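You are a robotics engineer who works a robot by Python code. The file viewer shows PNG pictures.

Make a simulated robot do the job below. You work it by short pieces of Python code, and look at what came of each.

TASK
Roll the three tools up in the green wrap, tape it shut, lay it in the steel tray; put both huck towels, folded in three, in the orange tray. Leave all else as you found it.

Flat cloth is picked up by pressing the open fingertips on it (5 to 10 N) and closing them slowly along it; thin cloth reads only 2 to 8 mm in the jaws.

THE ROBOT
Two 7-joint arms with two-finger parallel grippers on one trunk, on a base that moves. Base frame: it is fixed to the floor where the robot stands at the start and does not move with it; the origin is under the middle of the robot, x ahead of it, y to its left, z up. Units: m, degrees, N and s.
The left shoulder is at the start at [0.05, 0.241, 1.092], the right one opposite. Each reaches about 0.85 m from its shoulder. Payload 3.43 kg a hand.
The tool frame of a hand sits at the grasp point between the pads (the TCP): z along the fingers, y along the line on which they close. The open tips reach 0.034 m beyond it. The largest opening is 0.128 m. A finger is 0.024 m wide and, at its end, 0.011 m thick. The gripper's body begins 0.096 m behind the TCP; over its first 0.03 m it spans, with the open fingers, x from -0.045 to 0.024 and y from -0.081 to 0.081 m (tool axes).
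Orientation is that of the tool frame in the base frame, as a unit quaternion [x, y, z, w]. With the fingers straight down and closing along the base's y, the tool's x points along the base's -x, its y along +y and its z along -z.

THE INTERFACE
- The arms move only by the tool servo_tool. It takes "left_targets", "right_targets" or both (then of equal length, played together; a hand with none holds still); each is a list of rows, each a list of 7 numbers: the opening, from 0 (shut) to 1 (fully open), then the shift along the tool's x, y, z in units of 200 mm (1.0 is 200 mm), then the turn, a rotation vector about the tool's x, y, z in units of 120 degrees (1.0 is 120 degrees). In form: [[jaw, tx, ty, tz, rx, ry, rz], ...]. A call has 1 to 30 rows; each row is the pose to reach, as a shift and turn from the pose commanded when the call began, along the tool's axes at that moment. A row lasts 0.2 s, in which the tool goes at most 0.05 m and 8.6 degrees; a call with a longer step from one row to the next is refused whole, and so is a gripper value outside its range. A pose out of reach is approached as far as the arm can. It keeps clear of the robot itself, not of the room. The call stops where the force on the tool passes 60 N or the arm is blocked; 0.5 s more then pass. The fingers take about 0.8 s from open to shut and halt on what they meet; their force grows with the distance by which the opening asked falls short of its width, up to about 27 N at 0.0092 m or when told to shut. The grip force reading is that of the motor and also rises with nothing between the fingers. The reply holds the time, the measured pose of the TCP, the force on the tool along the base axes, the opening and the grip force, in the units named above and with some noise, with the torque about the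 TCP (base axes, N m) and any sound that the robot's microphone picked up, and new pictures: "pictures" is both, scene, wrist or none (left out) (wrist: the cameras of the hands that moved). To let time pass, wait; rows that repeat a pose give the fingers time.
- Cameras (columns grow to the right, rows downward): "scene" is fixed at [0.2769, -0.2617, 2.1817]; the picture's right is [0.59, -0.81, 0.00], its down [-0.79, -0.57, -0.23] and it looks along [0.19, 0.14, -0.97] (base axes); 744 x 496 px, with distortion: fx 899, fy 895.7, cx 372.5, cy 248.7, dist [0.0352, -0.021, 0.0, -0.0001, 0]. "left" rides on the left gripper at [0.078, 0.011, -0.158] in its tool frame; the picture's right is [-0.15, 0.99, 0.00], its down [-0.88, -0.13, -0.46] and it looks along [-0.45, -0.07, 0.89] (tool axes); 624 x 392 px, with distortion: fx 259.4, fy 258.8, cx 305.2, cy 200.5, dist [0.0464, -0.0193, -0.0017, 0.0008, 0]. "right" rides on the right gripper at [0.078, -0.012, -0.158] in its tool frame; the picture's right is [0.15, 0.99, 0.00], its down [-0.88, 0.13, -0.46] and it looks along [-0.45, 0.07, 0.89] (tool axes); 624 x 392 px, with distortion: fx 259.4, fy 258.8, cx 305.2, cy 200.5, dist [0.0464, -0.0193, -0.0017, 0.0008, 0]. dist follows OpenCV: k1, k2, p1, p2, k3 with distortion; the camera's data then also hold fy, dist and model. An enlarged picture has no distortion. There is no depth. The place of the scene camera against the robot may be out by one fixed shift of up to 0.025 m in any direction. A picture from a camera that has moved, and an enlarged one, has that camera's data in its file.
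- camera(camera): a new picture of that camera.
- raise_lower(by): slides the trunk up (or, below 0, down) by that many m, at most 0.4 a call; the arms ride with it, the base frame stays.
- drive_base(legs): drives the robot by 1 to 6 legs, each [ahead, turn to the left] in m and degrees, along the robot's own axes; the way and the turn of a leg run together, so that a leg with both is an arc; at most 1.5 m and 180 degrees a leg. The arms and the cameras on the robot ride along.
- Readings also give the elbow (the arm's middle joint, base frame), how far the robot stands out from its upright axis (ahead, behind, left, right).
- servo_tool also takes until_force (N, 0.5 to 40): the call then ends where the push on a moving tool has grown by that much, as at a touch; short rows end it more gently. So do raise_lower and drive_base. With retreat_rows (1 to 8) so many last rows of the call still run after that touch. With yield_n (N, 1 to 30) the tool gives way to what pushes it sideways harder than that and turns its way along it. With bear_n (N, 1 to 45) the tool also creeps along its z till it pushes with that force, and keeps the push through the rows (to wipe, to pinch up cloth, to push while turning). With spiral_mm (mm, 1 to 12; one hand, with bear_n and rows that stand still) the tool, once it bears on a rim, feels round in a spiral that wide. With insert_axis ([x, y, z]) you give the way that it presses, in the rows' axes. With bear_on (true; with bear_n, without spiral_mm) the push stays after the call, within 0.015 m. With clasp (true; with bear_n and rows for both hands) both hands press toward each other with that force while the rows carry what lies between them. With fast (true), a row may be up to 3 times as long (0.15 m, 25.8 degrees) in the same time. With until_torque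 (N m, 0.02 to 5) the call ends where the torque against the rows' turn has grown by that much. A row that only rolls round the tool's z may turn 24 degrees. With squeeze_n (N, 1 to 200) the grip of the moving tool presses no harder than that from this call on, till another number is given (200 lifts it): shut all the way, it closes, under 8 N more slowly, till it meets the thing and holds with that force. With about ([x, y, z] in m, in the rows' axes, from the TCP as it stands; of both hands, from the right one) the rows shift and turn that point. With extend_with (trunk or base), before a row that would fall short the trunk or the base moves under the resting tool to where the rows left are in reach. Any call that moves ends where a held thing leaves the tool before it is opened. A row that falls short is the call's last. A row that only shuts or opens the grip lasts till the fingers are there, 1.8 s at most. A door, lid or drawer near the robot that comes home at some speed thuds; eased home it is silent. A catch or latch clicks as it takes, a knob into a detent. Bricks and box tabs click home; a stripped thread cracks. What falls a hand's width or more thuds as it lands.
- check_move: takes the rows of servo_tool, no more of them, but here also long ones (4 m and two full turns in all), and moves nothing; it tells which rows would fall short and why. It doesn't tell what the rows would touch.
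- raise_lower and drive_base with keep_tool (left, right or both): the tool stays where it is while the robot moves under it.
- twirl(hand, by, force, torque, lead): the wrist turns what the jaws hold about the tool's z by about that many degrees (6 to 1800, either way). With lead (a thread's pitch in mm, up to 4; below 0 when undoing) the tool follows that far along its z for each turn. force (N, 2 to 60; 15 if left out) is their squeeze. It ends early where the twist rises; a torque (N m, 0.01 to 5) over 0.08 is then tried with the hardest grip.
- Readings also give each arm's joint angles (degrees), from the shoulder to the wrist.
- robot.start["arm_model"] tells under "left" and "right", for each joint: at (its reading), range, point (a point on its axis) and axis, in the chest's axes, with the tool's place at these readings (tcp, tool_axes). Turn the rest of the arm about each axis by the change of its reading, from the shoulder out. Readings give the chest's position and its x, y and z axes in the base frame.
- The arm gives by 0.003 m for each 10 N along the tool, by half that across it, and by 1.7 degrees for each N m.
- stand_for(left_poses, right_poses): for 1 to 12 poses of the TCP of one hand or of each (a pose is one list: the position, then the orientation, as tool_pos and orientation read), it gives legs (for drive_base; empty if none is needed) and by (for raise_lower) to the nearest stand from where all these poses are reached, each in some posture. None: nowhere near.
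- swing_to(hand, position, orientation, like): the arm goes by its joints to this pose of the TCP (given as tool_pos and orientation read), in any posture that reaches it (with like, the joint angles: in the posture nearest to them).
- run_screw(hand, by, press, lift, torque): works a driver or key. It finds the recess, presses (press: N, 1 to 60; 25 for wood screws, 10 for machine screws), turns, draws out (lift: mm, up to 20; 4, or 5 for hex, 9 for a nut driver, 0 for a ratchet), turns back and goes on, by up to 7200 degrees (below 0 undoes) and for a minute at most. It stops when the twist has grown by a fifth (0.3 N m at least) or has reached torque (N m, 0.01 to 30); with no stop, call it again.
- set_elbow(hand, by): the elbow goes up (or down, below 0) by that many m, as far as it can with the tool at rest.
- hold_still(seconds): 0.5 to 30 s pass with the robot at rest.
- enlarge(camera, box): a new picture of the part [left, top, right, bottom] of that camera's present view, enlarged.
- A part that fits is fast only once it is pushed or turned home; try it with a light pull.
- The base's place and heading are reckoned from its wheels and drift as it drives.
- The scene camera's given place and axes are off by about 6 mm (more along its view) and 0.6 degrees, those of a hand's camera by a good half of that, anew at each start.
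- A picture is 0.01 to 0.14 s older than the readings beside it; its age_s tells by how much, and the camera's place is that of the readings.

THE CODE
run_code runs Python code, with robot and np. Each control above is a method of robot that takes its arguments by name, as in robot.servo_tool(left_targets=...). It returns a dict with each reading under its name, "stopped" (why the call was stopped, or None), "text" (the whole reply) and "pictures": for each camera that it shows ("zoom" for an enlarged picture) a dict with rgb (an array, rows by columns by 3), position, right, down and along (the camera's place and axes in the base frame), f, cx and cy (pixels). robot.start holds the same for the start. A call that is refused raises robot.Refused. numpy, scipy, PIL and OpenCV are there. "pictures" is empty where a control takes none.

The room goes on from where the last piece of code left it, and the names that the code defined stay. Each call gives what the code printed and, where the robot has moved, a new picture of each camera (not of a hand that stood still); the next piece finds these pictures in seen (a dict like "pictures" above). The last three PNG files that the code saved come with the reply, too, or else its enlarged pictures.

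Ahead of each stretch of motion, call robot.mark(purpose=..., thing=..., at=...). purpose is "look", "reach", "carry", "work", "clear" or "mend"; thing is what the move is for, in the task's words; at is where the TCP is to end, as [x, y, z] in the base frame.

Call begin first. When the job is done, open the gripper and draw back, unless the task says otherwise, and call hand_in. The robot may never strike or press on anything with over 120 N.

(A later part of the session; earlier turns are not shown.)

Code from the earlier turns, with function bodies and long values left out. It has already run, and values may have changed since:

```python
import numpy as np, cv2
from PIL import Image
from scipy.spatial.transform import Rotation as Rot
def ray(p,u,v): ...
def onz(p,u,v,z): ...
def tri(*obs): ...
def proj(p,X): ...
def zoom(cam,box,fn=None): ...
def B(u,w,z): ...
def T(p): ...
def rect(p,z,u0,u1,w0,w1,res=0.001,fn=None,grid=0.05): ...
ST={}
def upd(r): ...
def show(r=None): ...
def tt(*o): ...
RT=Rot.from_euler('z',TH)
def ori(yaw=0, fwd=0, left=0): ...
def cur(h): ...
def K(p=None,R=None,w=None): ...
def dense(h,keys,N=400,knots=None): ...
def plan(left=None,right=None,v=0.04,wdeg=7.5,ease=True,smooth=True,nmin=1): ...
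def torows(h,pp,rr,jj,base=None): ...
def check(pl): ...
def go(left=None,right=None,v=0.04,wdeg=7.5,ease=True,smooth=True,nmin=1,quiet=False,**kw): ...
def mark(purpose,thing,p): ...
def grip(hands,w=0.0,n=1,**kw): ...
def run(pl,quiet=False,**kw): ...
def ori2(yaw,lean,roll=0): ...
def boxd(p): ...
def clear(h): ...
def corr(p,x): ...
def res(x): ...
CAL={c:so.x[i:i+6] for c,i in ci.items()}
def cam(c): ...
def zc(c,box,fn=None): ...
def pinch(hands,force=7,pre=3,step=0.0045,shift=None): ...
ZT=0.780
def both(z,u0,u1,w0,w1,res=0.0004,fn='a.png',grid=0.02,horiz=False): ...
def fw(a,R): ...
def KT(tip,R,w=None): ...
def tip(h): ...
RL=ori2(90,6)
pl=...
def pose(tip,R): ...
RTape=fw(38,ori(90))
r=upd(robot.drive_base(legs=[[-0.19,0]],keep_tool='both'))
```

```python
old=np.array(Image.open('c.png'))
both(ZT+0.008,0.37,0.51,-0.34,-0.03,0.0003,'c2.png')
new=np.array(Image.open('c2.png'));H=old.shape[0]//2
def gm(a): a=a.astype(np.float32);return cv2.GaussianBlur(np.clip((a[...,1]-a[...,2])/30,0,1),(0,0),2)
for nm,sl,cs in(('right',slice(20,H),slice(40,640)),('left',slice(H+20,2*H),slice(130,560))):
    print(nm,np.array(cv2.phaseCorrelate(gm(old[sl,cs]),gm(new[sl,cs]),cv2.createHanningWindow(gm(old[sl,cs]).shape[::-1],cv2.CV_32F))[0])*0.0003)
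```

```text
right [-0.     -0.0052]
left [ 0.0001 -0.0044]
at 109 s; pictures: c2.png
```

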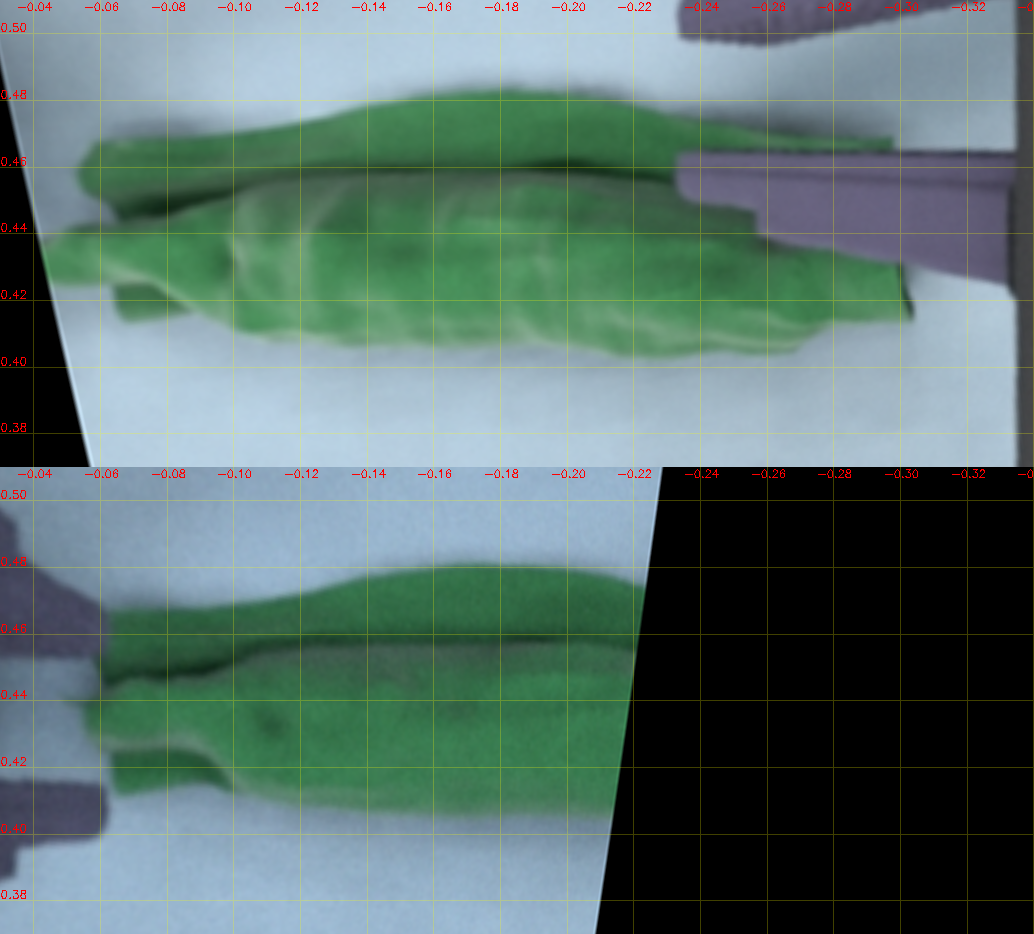

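```python
DRIFT=np.array([0.0048,0,0])
def cur(h): return T(ST[h+'_tool_pos'])-DRIFT,RT.inv()*Rot.from_quat(ST[h+'_orientation'])
def fix(c,p):
    q=corr(p,CAL[c])
    if c!='scene': q['position']=q['position']-B(*DRIFT)
    return q
def cam(c): return fix(c,robot.camera(camera=c)['pictures'][c])
def zc(c,box,fn=None): return fix(c,zoom(c,box,fn))
def mark(purpose,thing,p): robot.mark(purpose=purpose,thing=thing,at=[float(x) for x in B(*(np.array(p)+DRIFT))])
def show(r=None):
    s=''
    for h in('left','right'):
        p,R=cur(h);R=R.as_matrix()
        s+='%s tip=%s x=%s z=%s w=%.4f ff=%s F=%s J=%s elbow=%s\n'%(h,tip(h),np.round(R[:,0],2),np.round(R[:,2],2),ST[h+'_gripper_width'],ST[h+'_finger_force'],np.round(T(ST[h+'_force']),1),ST[h+'_joint angles'],np.round(T(ST[h+'_elbow']),2))
    print(s+'t=%s stopped=%s chest=%s'%(ST['time'],ST.get('stopped'),T(ST['chest position'])))
def cgo(left=None,right=None,mk=None,v=0.04,wdeg=7.5,ease=True,smooth=True,quiet=False,**kw):
    pl=plan(left,right,v,wdeg,ease,smooth)
    N=len(next(iter(pl.values()))[2]);idx=np.unique(np.round(np.linspace(0,N-1,min(N,30))).astype(int))
    c=robot.check_move(**{h+'_targets':torows(h,d[0][idx],d[1][idx],d[2][idx]) for h,d in pl.items()})
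    if 'every row' not in c['text']:
        print('NOT RUN',N,c['text']);raise RuntimeError('reach')
    if mk: mark(mk[0],mk[1],pl[mk[2] if len(mk)>2 else ('right' if 'right' in pl else 'left')][0][-1])
    return run(pl,quiet=quiet,**kw)
RTape=fw(33,ori(90));RP=ori2(-90,10)
r=cgo(left=[KT([0.375,-0.05,0.935],fw(15,ori2(90,3))),KT([0.327,0.021,0.921],RTape,0.024)],
      right=[KT([0.468,-0.24,0.83],ori2(-90,25),0.018),KT([0.468,-0.222,0.812],RP,0.016)],mk=('reach','the tape','left'),v=0.03)
zl=zc('left',[200,60,420,230],'a.png');zr=zc('right',[220,60,400,200],'b.png');zs=zc('scene',[110,190,250,300],'c.png')
```

```text
left tip=[0.3263 0.0203 0.9212] x=[-0. -1.  0.] z=[ 0.54 -0.   -0.84] w=0.0252 ff=0.1 F=[-1.4 -0.2  1.5] J=[138.1, 51.1, -125.5, 143.5, -103.5, 68.7, 2.4] elbow=[0.12 0.3  1.24]
right tip=[ 0.4674 -0.222   0.8128] x=[-0.    0.98  0.17] z=[ 0.    0.17 -0.98] w=0.0148 ff=0.1 F=[-0.7  0.4  1.1] J=[98.8, 15.4, -108.1, 67.9, -69.2, 71.3, -42.7] elbow=[ 0.26 -0.48  1.13]
t=110.8 stopped=None chest=[-0.0844 -0.1715  1.092 ]
at 111 s; pictures: scene, right, left, a.png, b.png, c.png
```

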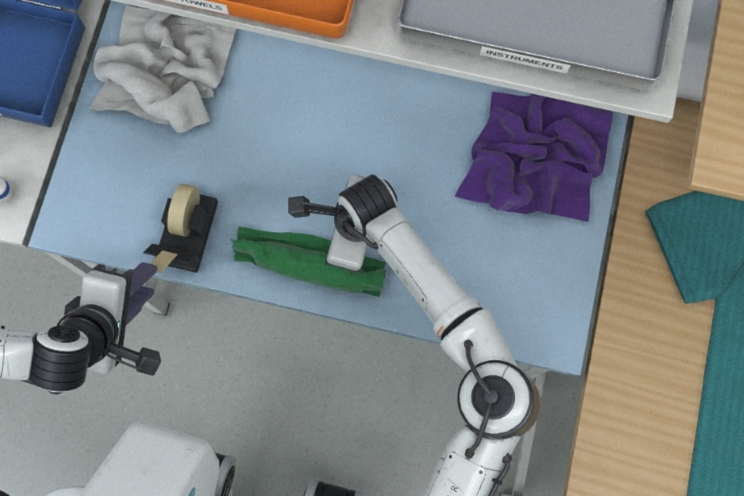

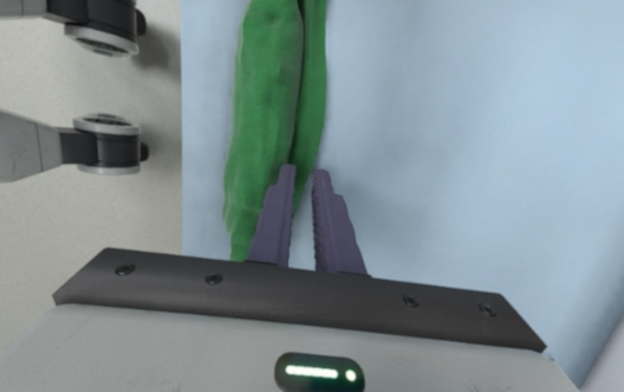

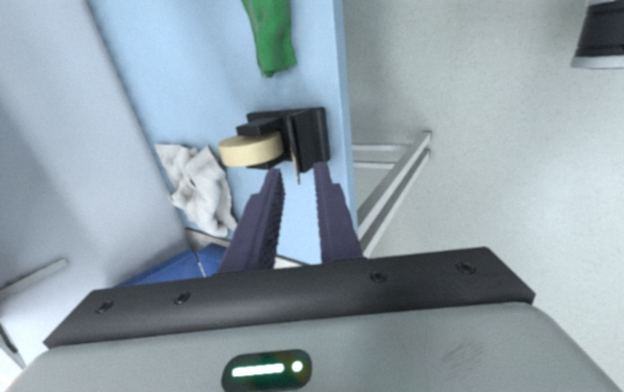

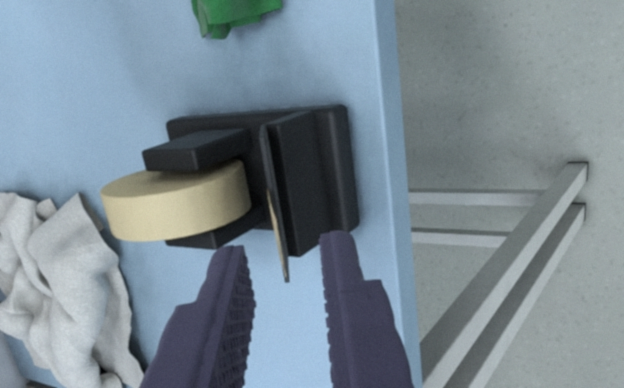

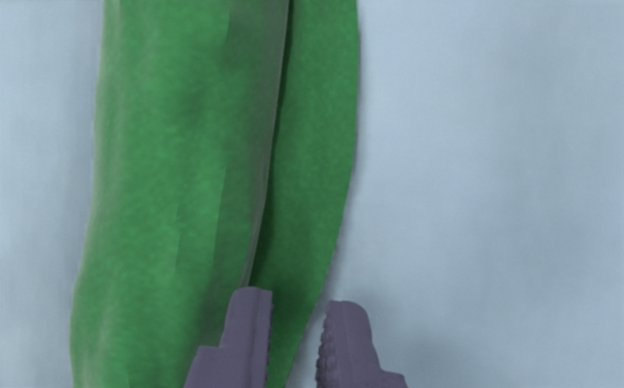

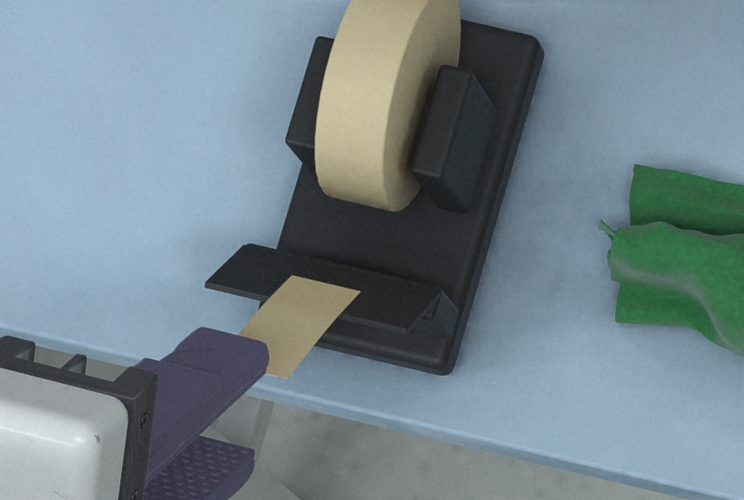

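```python
TP=np.array([[0.3418,0.0326,0.9019],[0.3423,0.0094,0.9011],[0.3847,0.01,0.8468],[0.3846,0.0342,0.8461]])
def draw(p,pts,fn,col=(255,0,0)):
    im=np.ascontiguousarray(p['rgb']).copy()
    for q in proj(p,[B(*x) for x in pts]): cv2.circle(im,(int(round(q[0])),int(round(q[1]))),3,col,1)
    Image.fromarray(im).save(fn)
z2=zc('left',[260,130,340,200]);draw(z2,TP,'a.png')
rect(zc('right',[200,20,440,220]),ZT+0.003,0.39,0.51,-0.29,-0.12,0.0002,'b.png',0.01);
```

```text
at 111 s; pictures: a.png, b.png
```

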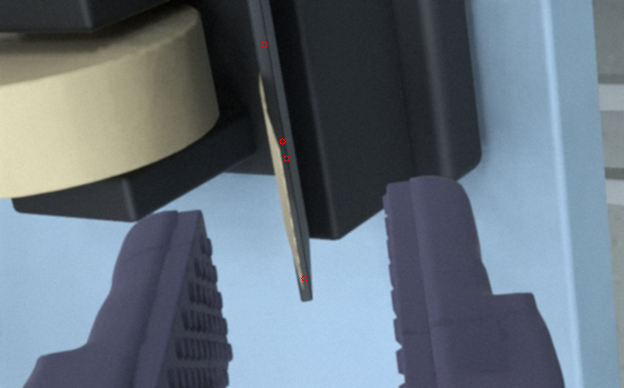

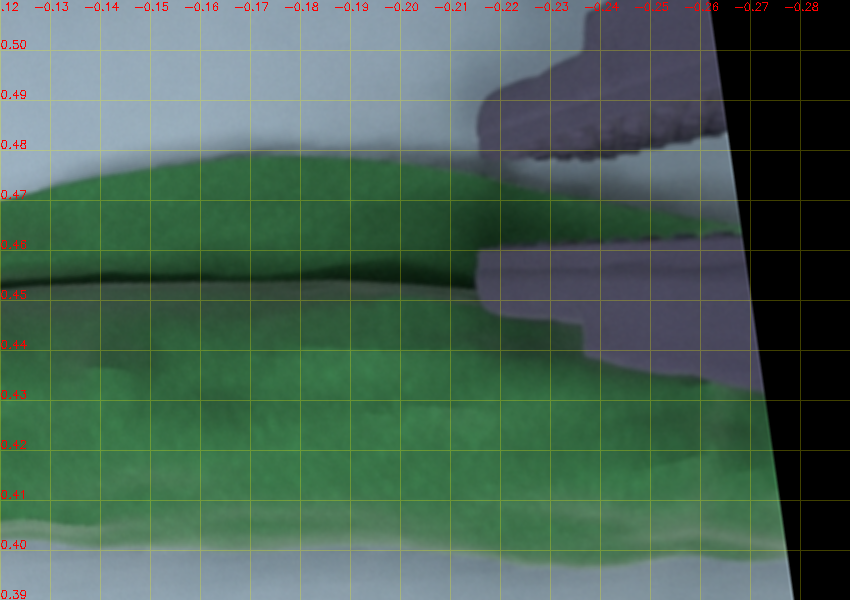

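```python
cgo(left=[KT([0.3415,0.021,0.902],RTape,0.02),KT([0.3505,0.021,0.8905],fw(36,ori(90)),0.018)],mk=('reach','the tape','left'),v=0.012,quiet=True)
grip('left',0,squeeze_n=200);print(ST['left_gripper_width'],ST['left_finger_force'],T(ST['left_force']))
z2=zc('left',[230,110,370,220],'a.png');zs=zc('scene',[110,190,250,300],'b.png')
```

```text
0.0014 27.4 [-0.9628  0.8204  1.4   ]
at 113 s; pictures: scene, left, a.png, b.png
```

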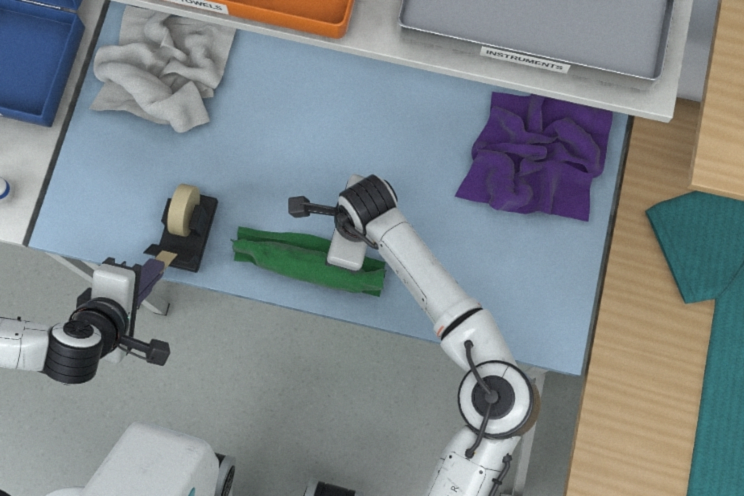

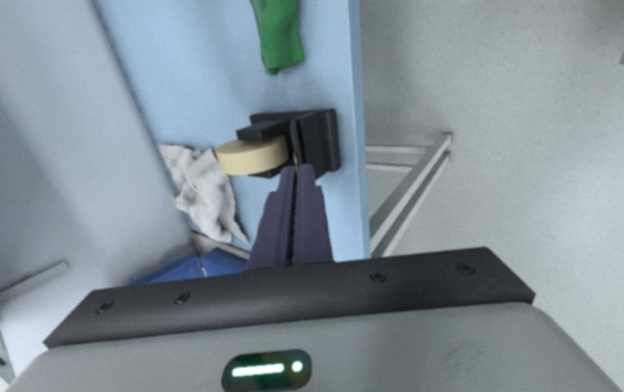

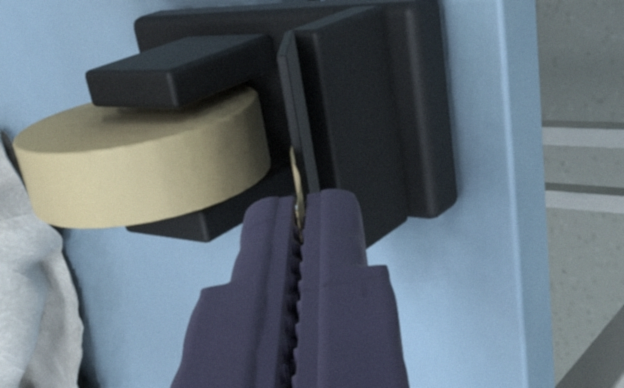

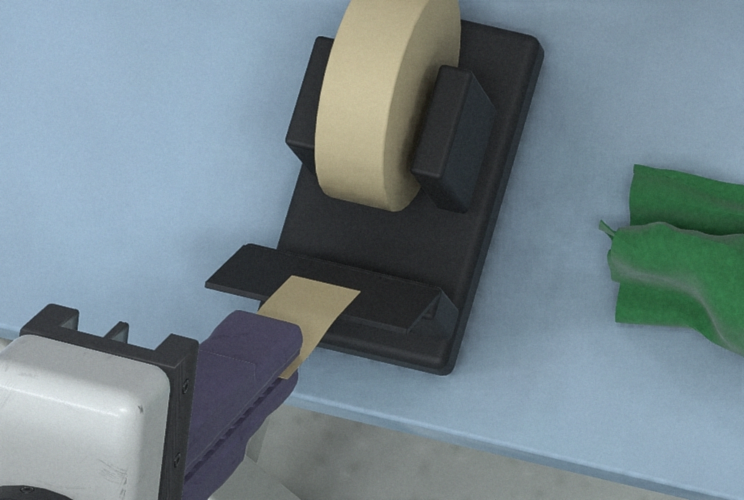

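```python
r=cgo(left=[KT([0.360,0.021,0.900],fw(28,ori(90))),KT([0.371,0.021,0.916],fw(22,ori(90))),KT([0.374,0.017,0.945],fw(28,ori(90)))],mk=('work','the tape','left'),v=0.009,wdeg=4)
z2=zc('left',[230,90,390,220],'a.png');zs=zc('scene',[110,170,270,300],'b.png')
```

```text
left tip=[0.3737 0.0173 0.9455] x=[ 0. -1. -0.] z=[ 0.47  0.   -0.88] w=0.0014 ff=27.0 F=[-0.1  1.2  0.7] J=[135.1, 48.2, -120.6, 128.2, -92.1, 69.4, -12.1] elbow=[0.13 0.29 1.24]
right tip=[ 0.4678 -0.2219  0.8123] x=[-0.    0.98  0.17] z=[ 0.    0.17 -0.98] w=0.0148 ff=0.0 F=[-1.7  0.1  0.9] J=[98.7, 15.4, -108.1, 67.7, -69.2, 71.2, -42.8] elbow=[ 0.26 -0.48  1.13]
t=115.1 stopped=None chest=[-0.0844 -0.1715  1.0921]
at 115 s; pictures: scene, left, a.png, b.png
```

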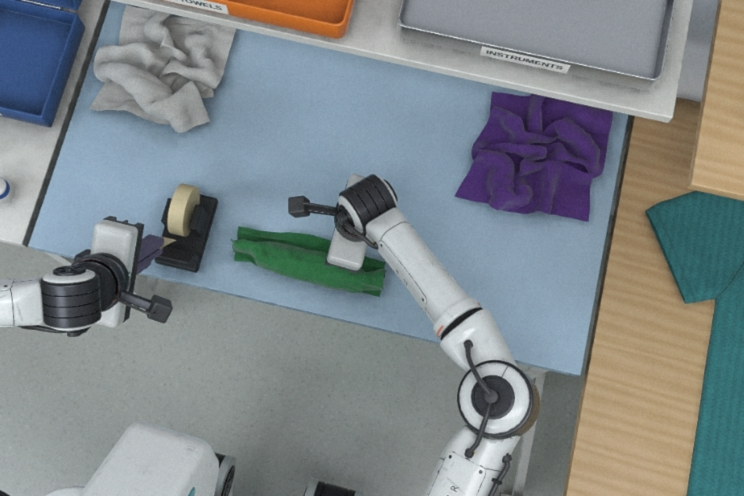

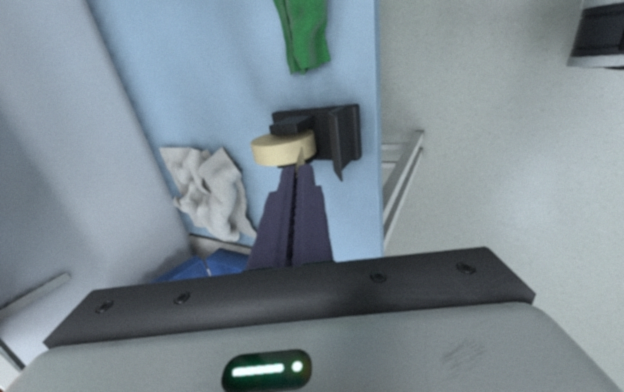

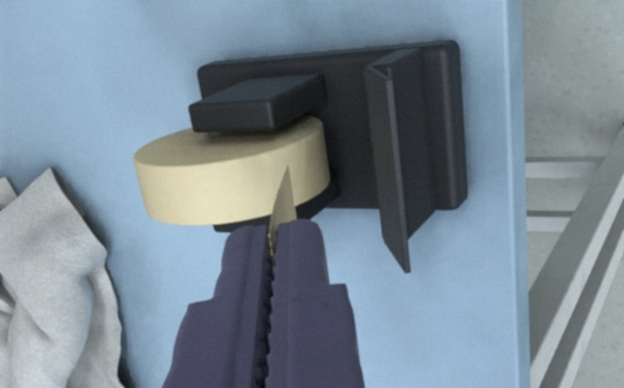

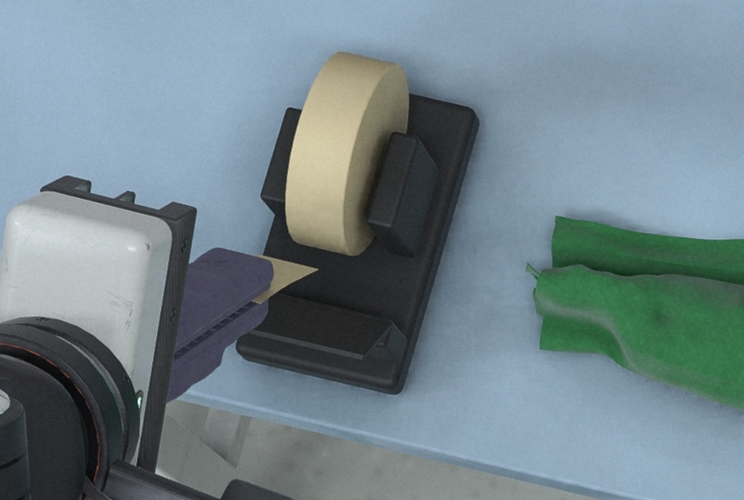

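```python
RP=fw(-2,ori2(-90,2))
cgo(right=[KT([0.472,-0.209,0.802],RP,0.016),KT([0.4705,-0.208,0.787],RP),KT([0.4700,-0.208,0.7835],RP)],mk=('reach','the last flap of the green wrap'),v=0.01,quiet=True)
zr=zc('right',[240,90,380,200],'a.png')
r=pinch('right',force=7,pre=2,step=0.0055)
zr=zc('right',[240,90,380,200],'b.png')
```

```text
left tip=[0.3732 0.0173 0.9457] x=[ 0. -1. -0.] z=[ 0.47  0.   -0.88] w=0.0014 ff=26.6 F=[0.5 1.8 1.4] J=[135.0, 48.1, -120.6, 128.2, -92.1, 69.4, -12.1] elbow=[0.13 0.29 1.24]
right tip=[ 0.4699 -0.2073  0.7814] x=[0.   1.   0.04] z=[-0.03  0.04 -1.  ] w=0.0014 ff=7.6 F=[-0.9  1.2  7. ] J=[95.6, 4.5, -110.9, 55.8, -70.6, 76.3, -42.8] elbow=[ 0.27 -0.42  1.12]
t=123.5 stopped=None chest=[-0.085  -0.1714  1.0922]
at 123 s; pictures: scene, right, a.png, b.png
```

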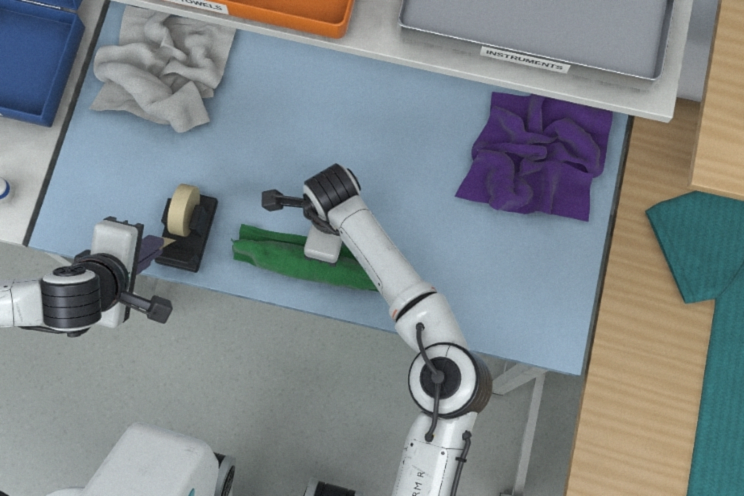

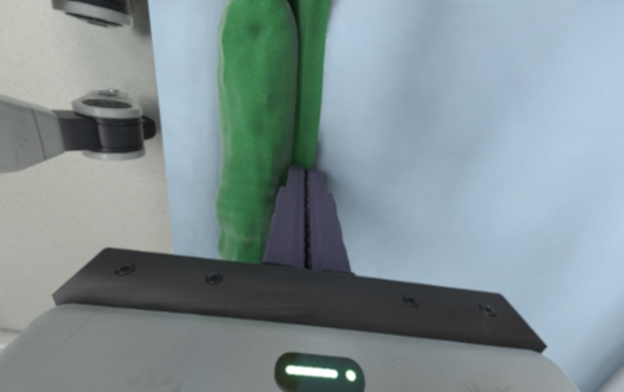

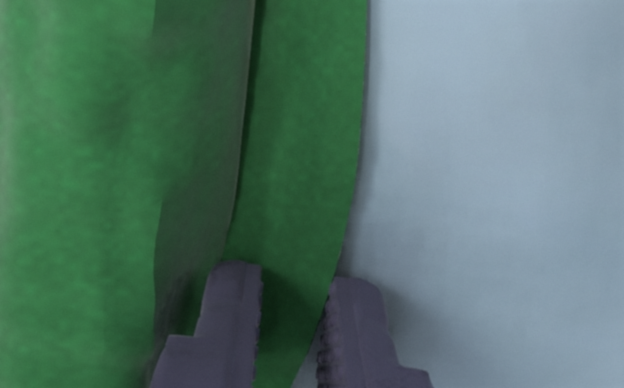

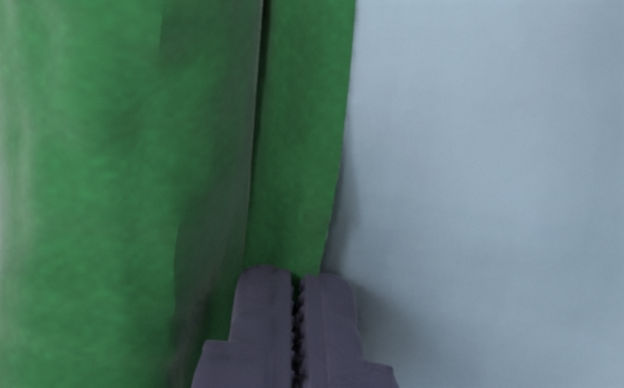

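```python
RI=ori(-180)
r=cgo(right=[KT([0.472,-0.207,0.80],RP,0.012),KT([0.476,-0.20,0.822],ori(-135),0.02),KT([0.476,-0.192,0.808],RI,0.024)],mk=('mend','the last flap of the green wrap'),v=0.025)
rect(zc('right',[130,20,490,250]),ZT+0.003,0.39,0.52,-0.32,-0.05,0.0003,'b.png',0.01);
```

```text
left tip=[0.3738 0.0172 0.9449] x=[ 0. -1.  0.] z=[ 0.47 -0.   -0.88] w=0.0014 ff=27.2 F=[0.5 0.8 1.7] J=[134.9, 48.1, -120.7, 128.2, -92.3, 69.3, -12.0] elbow=[0.13 0.29 1.24]
right tip=[ 0.4762 -0.1925  0.8033] x=[ 1.   -0.   -0.01] z=[-0.01 -0.01 -1.  ] w=0.0245 ff=0.1 F=[-0.2  0.8 -0.1] J=[100.7, -1.0, -117.9, 52.5, -63.7, 75.7, 47.0] elbow=[ 0.27 -0.39  1.14]
t=127.0 stopped=None chest=[-0.0845 -0.1714  1.0927]
at 127 s; pictures: scene, right, b.png
```

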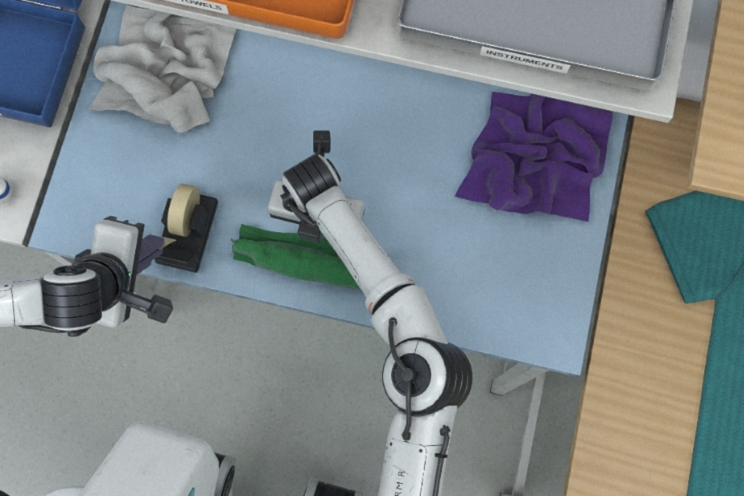

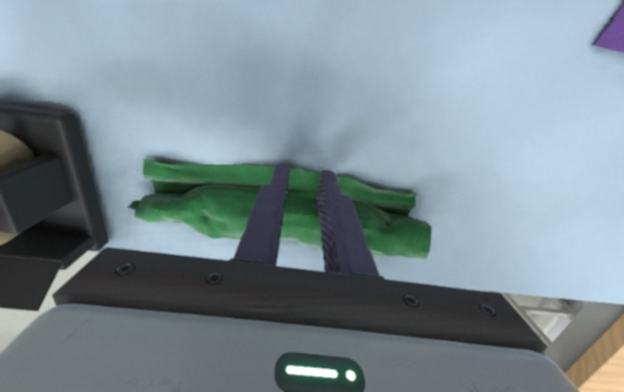

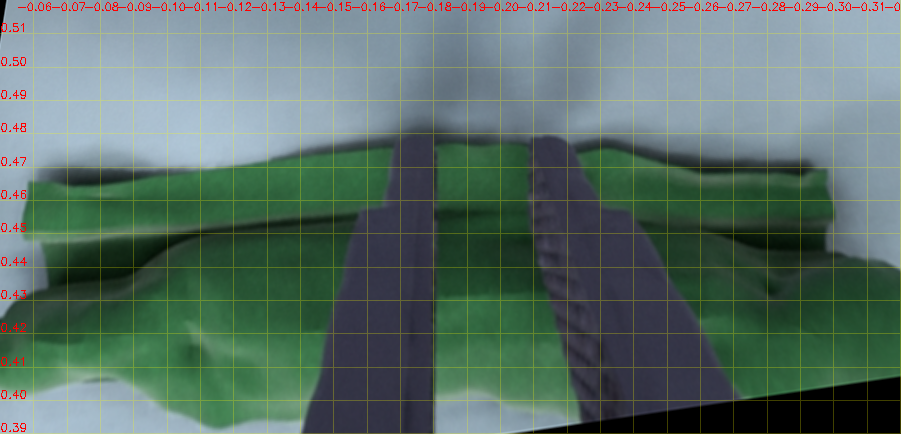

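```python
q1=zc('right',[120,130,300,245],'a.png');q2=zc('right',[280,140,450,260],'b.png');q3=zc('scene',[220,200,400,320],'c.png')
```

```text
at 127 s; pictures: a.png, b.png, c.png
```

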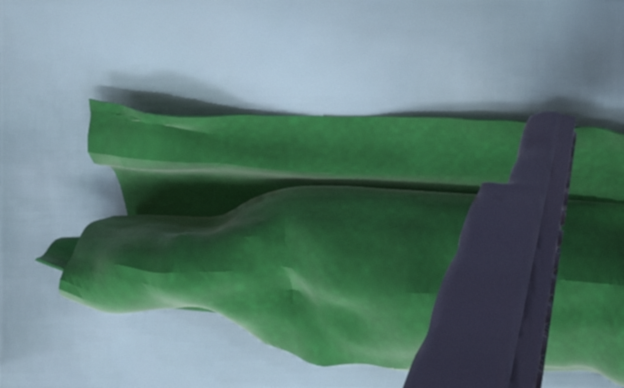

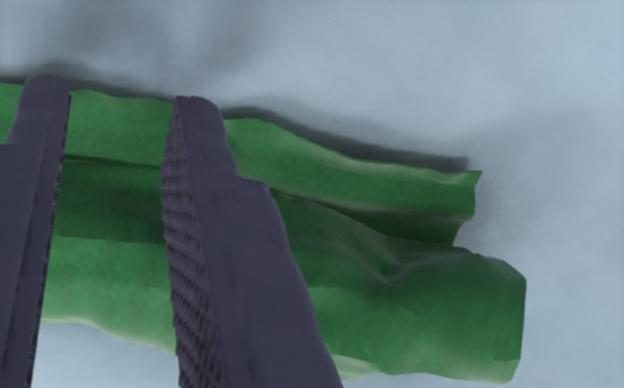

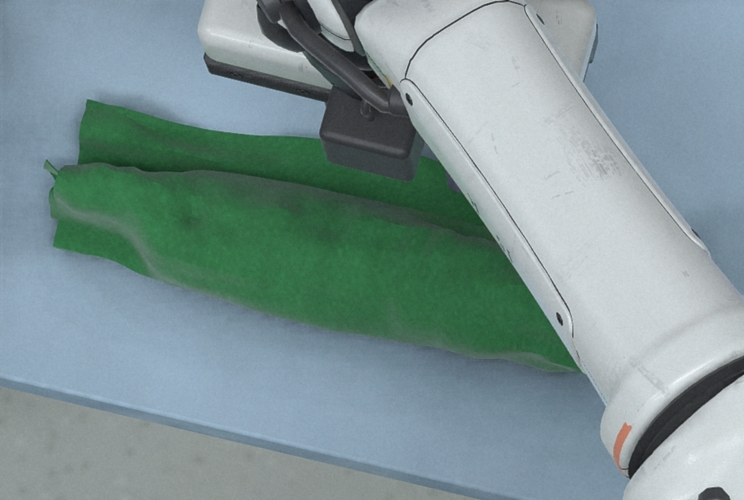

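```python
cgo(right=[KT([0.4735,-0.19,0.7835],RI,0.024)],mk=('reach','the last flap of the green wrap'),v=0.008,quiet=True)
r=pinch('right',force=7,pre=2,step=0.008)
q1=zc('right',[180,110,430,265],'a.png')
```

```text
left tip=[0.3735 0.0171 0.9452] x=[ 0. -1.  0.] z=[ 0.47 -0.   -0.88] w=0.0014 ff=27.1 F=[0.6 0.7 1.9] J=[134.9, 48.1, -120.7, 128.2, -92.3, 69.3, -12.0] elbow=[0.13 0.29 1.24]
right tip=[ 0.4735 -0.1898  0.7813] x=[ 1. -0.  0.] z=[ 0.  0. -1.] w=0.0018 ff=17.0 F=[-0.2  2.5  7.2] J=[98.9, -0.8, -118.7, 54.0, -65.0, 72.6, 48.3] elbow=[ 0.27 -0.39  1.13]
t=131.1 stopped=None chest=[-0.0848 -0.1715  1.0928]
at 131 s; pictures: scene, right, a.png
```

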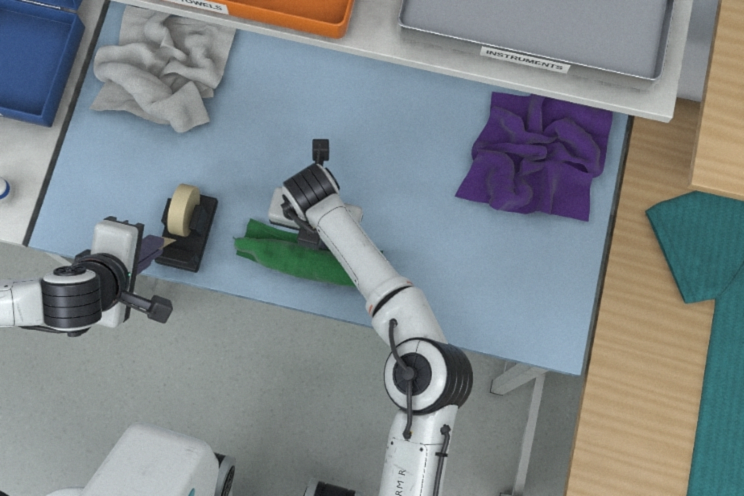

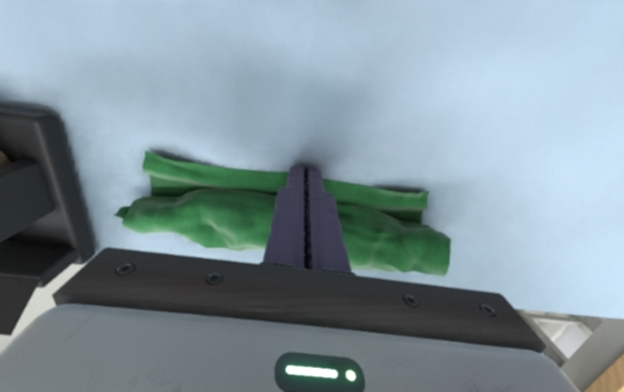

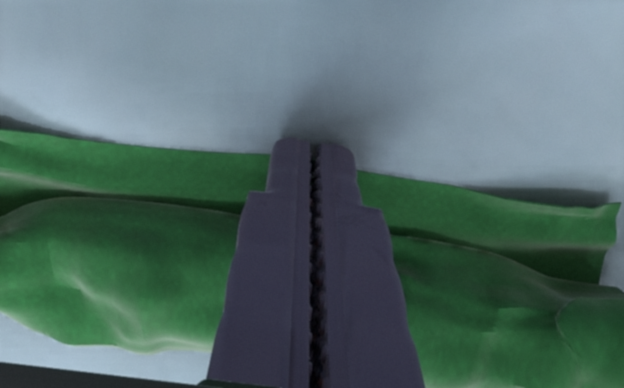

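```python
def E2(u,z,t,w=-0.19,j=None): 
    a=np.radians(t);return KT([u+0.012*np.cos(a),w,z+0.012*np.sin(a)],fw(t,RI),j)
r=cgo(right=[E2(0.475,0.790,8),E2(0.508,0.797,22),E2(0.497,0.820,45),E2(0.472,0.838,62)],mk=('work','the green wrap'),v=0.01,wdeg=5)
q1=zc('right',[130,90,490,270],'a.png');q3=zc('scene',[220,170,400,300],'c.png')
```

```text
left tip=[0.3739 0.0171 0.9449] x=[ 0. -1.  0.] z=[ 0.47 -0.   -0.88] w=0.0014 ff=26.7 F=[0.3 1.3 1.2] J=[135.0, 48.1, -120.6, 128.2, -92.2, 69.3, -12.1] elbow=[0.13 0.29 1.24]
right tip=[ 0.4778 -0.1898  0.8469] x=[ 0.47 -0.    0.88] z=[ 0.88  0.   -0.47] w=0.0018 ff=16.5 F=[-2.6  5.6 -1.3] J=[108.1, 2.3, -130.4, 111.3, -147.4, 77.7, 132.2] elbow=[ 0.26 -0.41  1.18]
t=134.5 stopped=None chest=[-0.0844 -0.1715  1.0923]
at 135 s; pictures: scene, right, a.png, c.png
```

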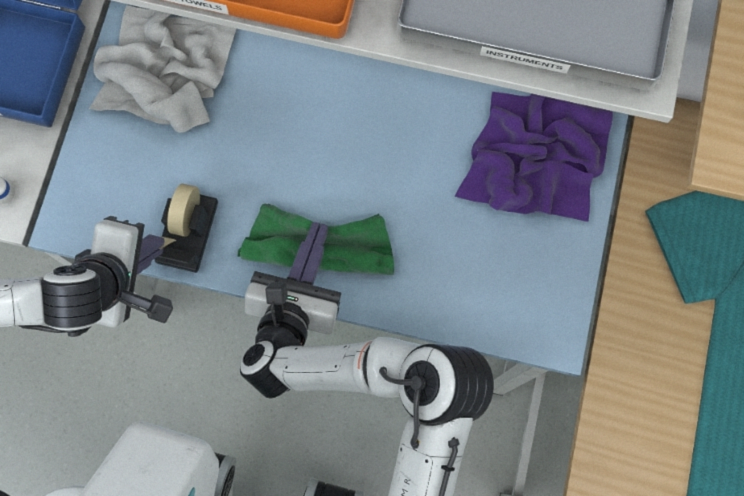

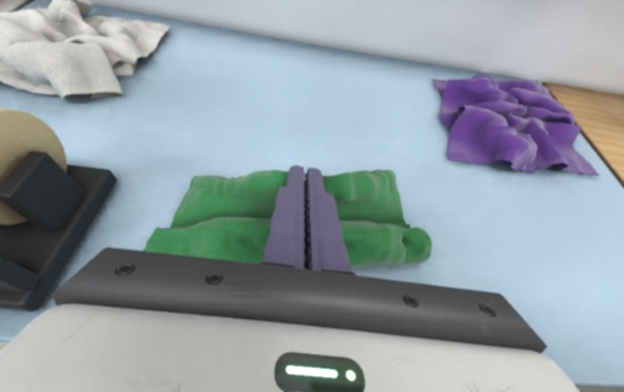

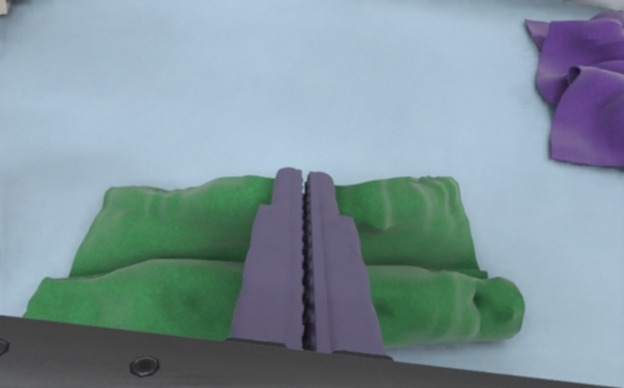

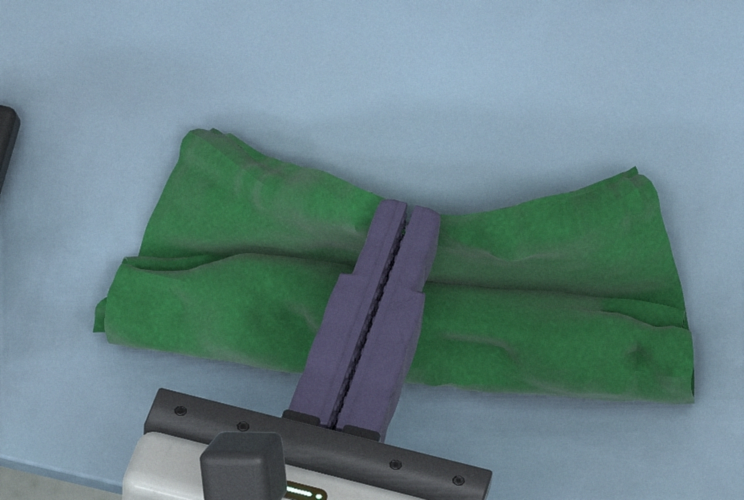

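```python
a=rect(q3,ZT+0.015,0.37,0.54,-0.33,-0.03,0.0003,None,0.01);b=rect(q1,ZT+0.015,0.37,0.54,-0.33,-0.03,0.0003,None,0.01)
Image.fromarray(np.vstack([a,b])).save('b.png')
q4=zc('left',[250,0,400,90],'a.png')
q5=zc('right',[330,160,450,280],'c.png')
```

```text
at 135 s; pictures: b.png, a.png, c.png
```

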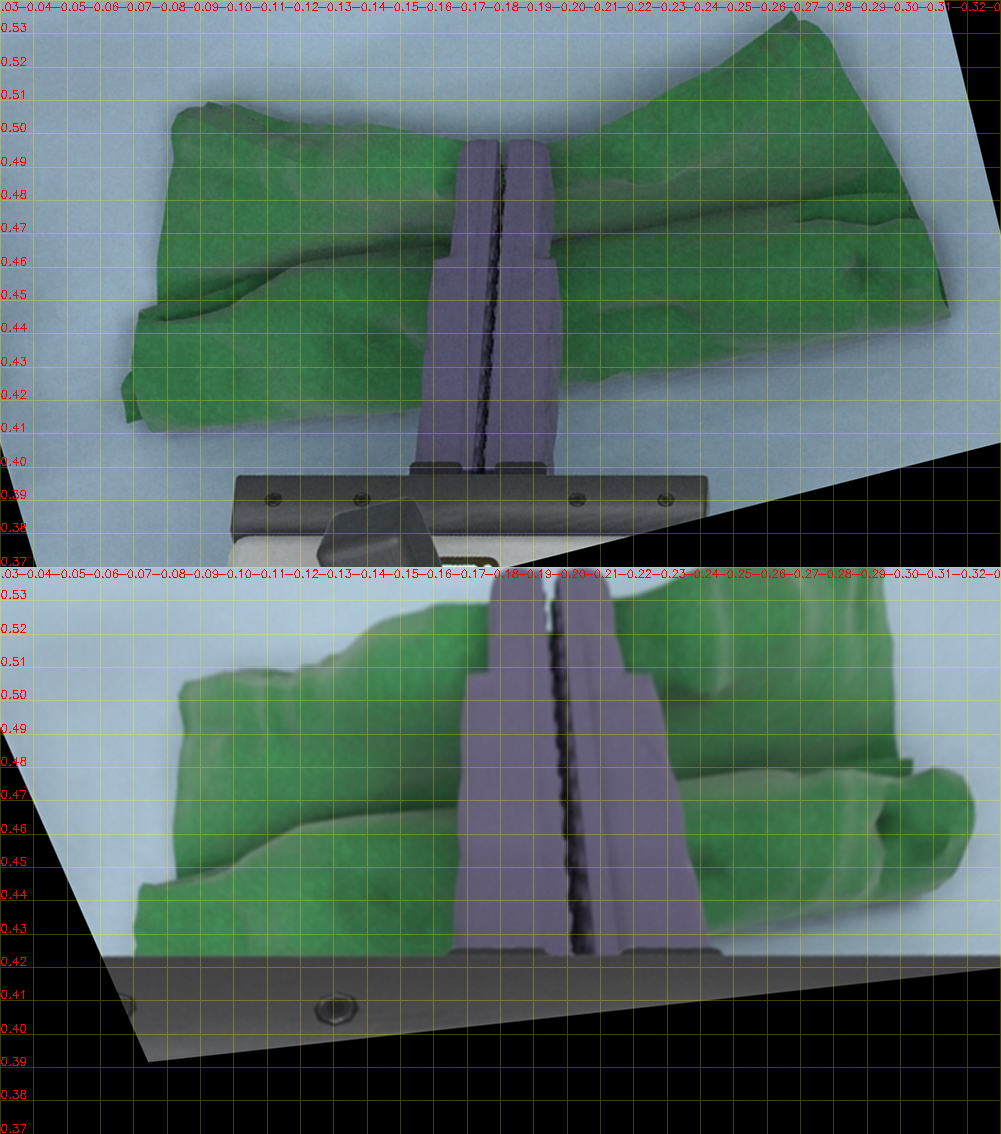

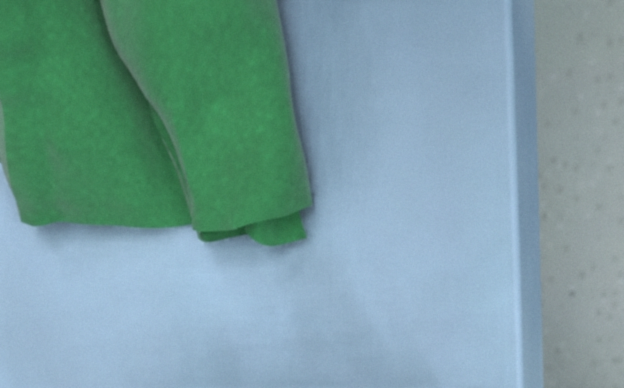

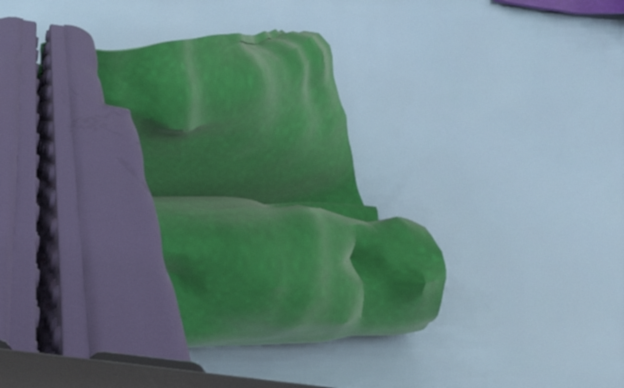

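```python
r=cgo(right=[E2(0.452,0.836,66,-0.192),E2(0.434,0.822,68,-0.194),E2(0.427,0.807,68,-0.195)],mk=('work','the green wrap'),v=0.012,wdeg=5)
q1=zc('right',[130,90,490,270],'a.png');q3=zc('scene',[220,170,400,300],'c.png')
```

```text
left tip=[0.3739 0.0172 0.9448] x=[ 0. -1.  0.] z=[ 0.47 -0.   -0.88] w=0.0014 ff=26.7 F=[0.2 1.2 2.7] J=[134.8, 48.1, -120.7, 128.3, -92.4, 69.2, -11.9] elbow=[0.13 0.29 1.24]
right tip=[ 0.4317 -0.1954  0.8173] x=[ 0.37 -0.    0.93] z=[ 0.93 -0.   -0.37] w=0.0018 ff=16.6 F=[-2.4  3.6 -1.1] J=[100.6, -3.4, -135.5, 115.9, -155.8, 93.0, 142.8] elbow=[ 0.27 -0.38  1.14]
t=136.3 stopped=None chest=[-0.0843 -0.1714  1.0933]
at 137 s; pictures: scene, right, a.png, c.png
```

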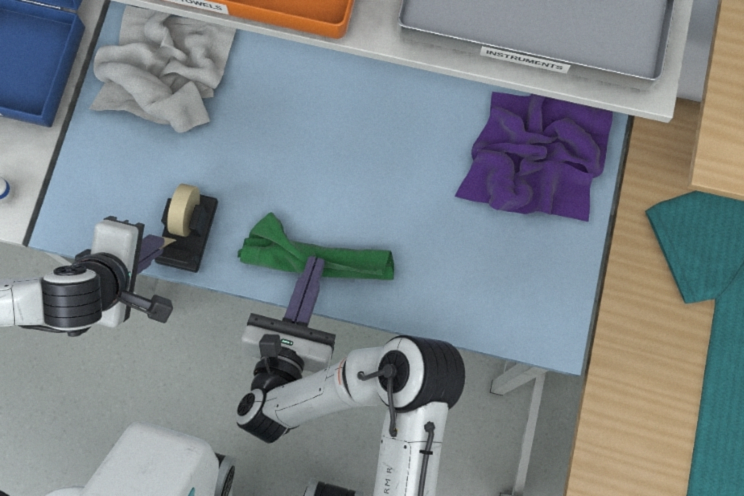

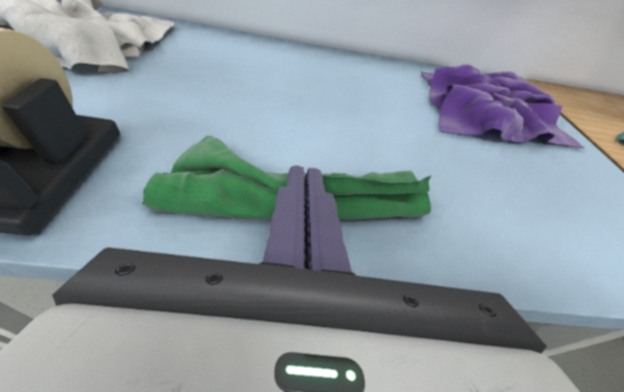

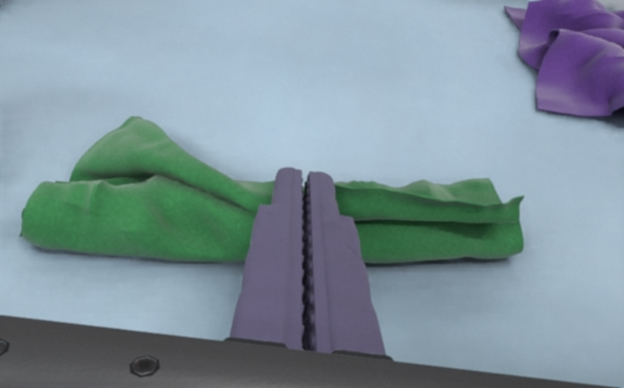

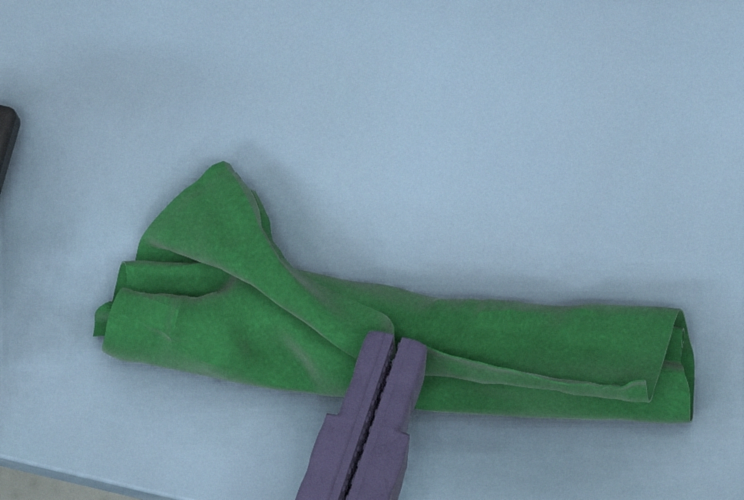

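```python
a=rect(q3,ZT+0.018,0.37,0.54,-0.33,-0.03,0.0003,None,0.01);b=rect(q1,ZT+0.018,0.37,0.54,-0.33,-0.03,0.0003,None,0.01)
Image.fromarray(np.vstack([a,b])).save('b.png')
q4=zc('left',[230,0,400,100],'a.png')
print('left wing apex',tt((q3,221,162),(q1,133,117)))
print('right corner',tt((q3,644,379),(q1,524,196)))
```

```text
left wing apex (array([ 0.4953, -0.0996,  0.7974]), [0.0005, 0.0005])
right corner (array([ 0.4404, -0.2965,  0.8291]), [0.0031, 0.0031])
at 137 s; pictures: b.png, a.png
```

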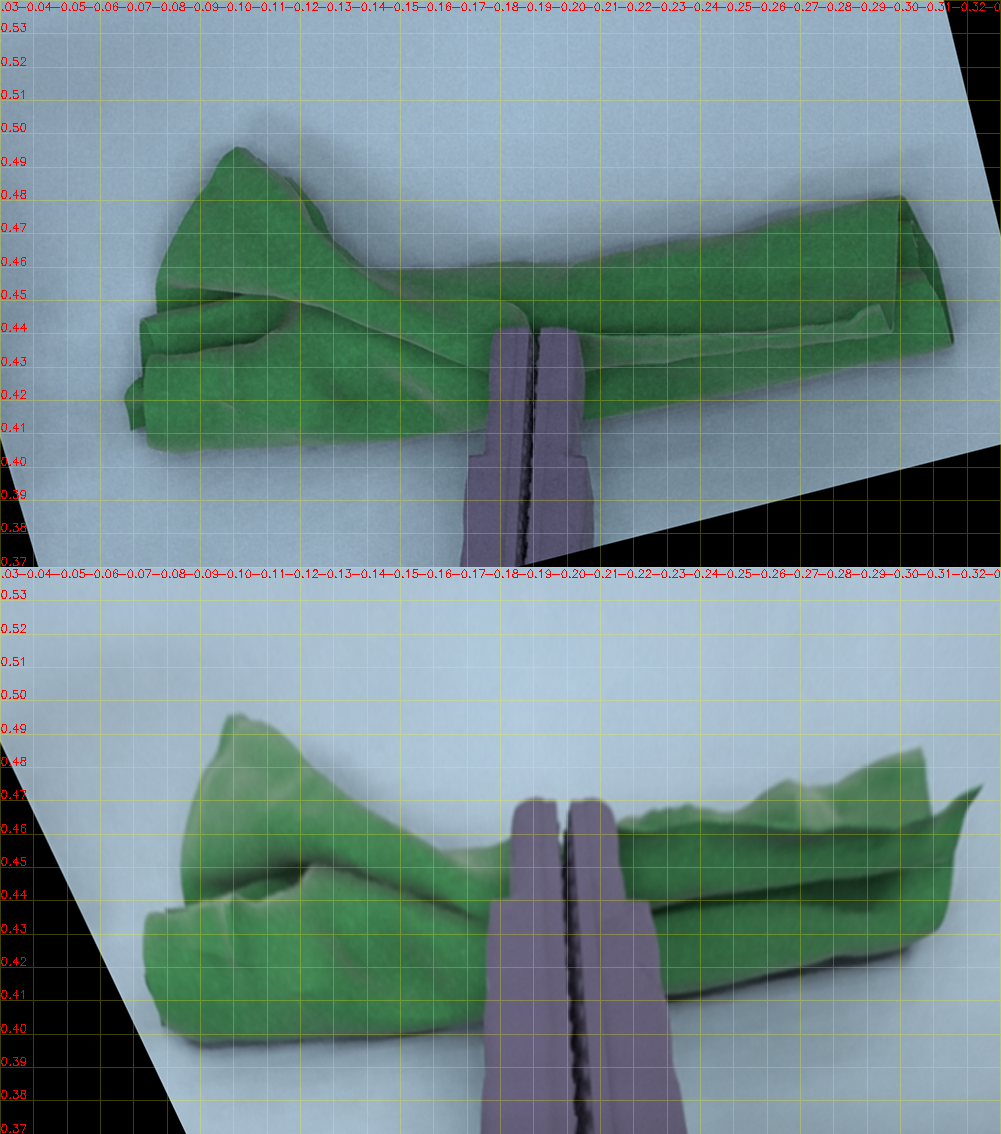

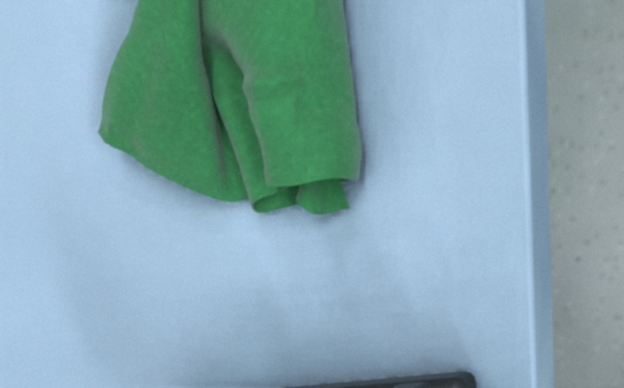

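```python
r=cgo(right=[E2(0.432,0.820,66,-0.205),E2(0.431,0.822,66,-0.222)],mk=('work','the green wrap'),v=0.009,wdeg=5)
q3=zc('scene',[220,170,400,300],'c.png')
```

```text
left tip=[0.3739 0.0172 0.945 ] x=[ 0. -1.  0.] z=[ 0.47 -0.   -0.88] w=0.0014 ff=27.2 F=[0.2 1.2 2.8] J=[134.8, 48.1, -120.7, 128.3, -92.4, 69.2, -12.0] elbow=[0.13 0.29 1.24]
right tip=[ 0.4358 -0.2221  0.8329] x=[0.41 0.   0.91] z=[ 0.91  0.   -0.41] w=0.0018 ff=16.4 F=[-2.3  5.5 -2.4] J=[105.0, 2.8, -135.5, 121.1, -156.1, 89.3, 140.9] elbow=[ 0.27 -0.42  1.16]
t=138.2 stopped=None chest=[-0.0844 -0.1715  1.0933]
at 138 s; pictures: scene, right, c.png
```

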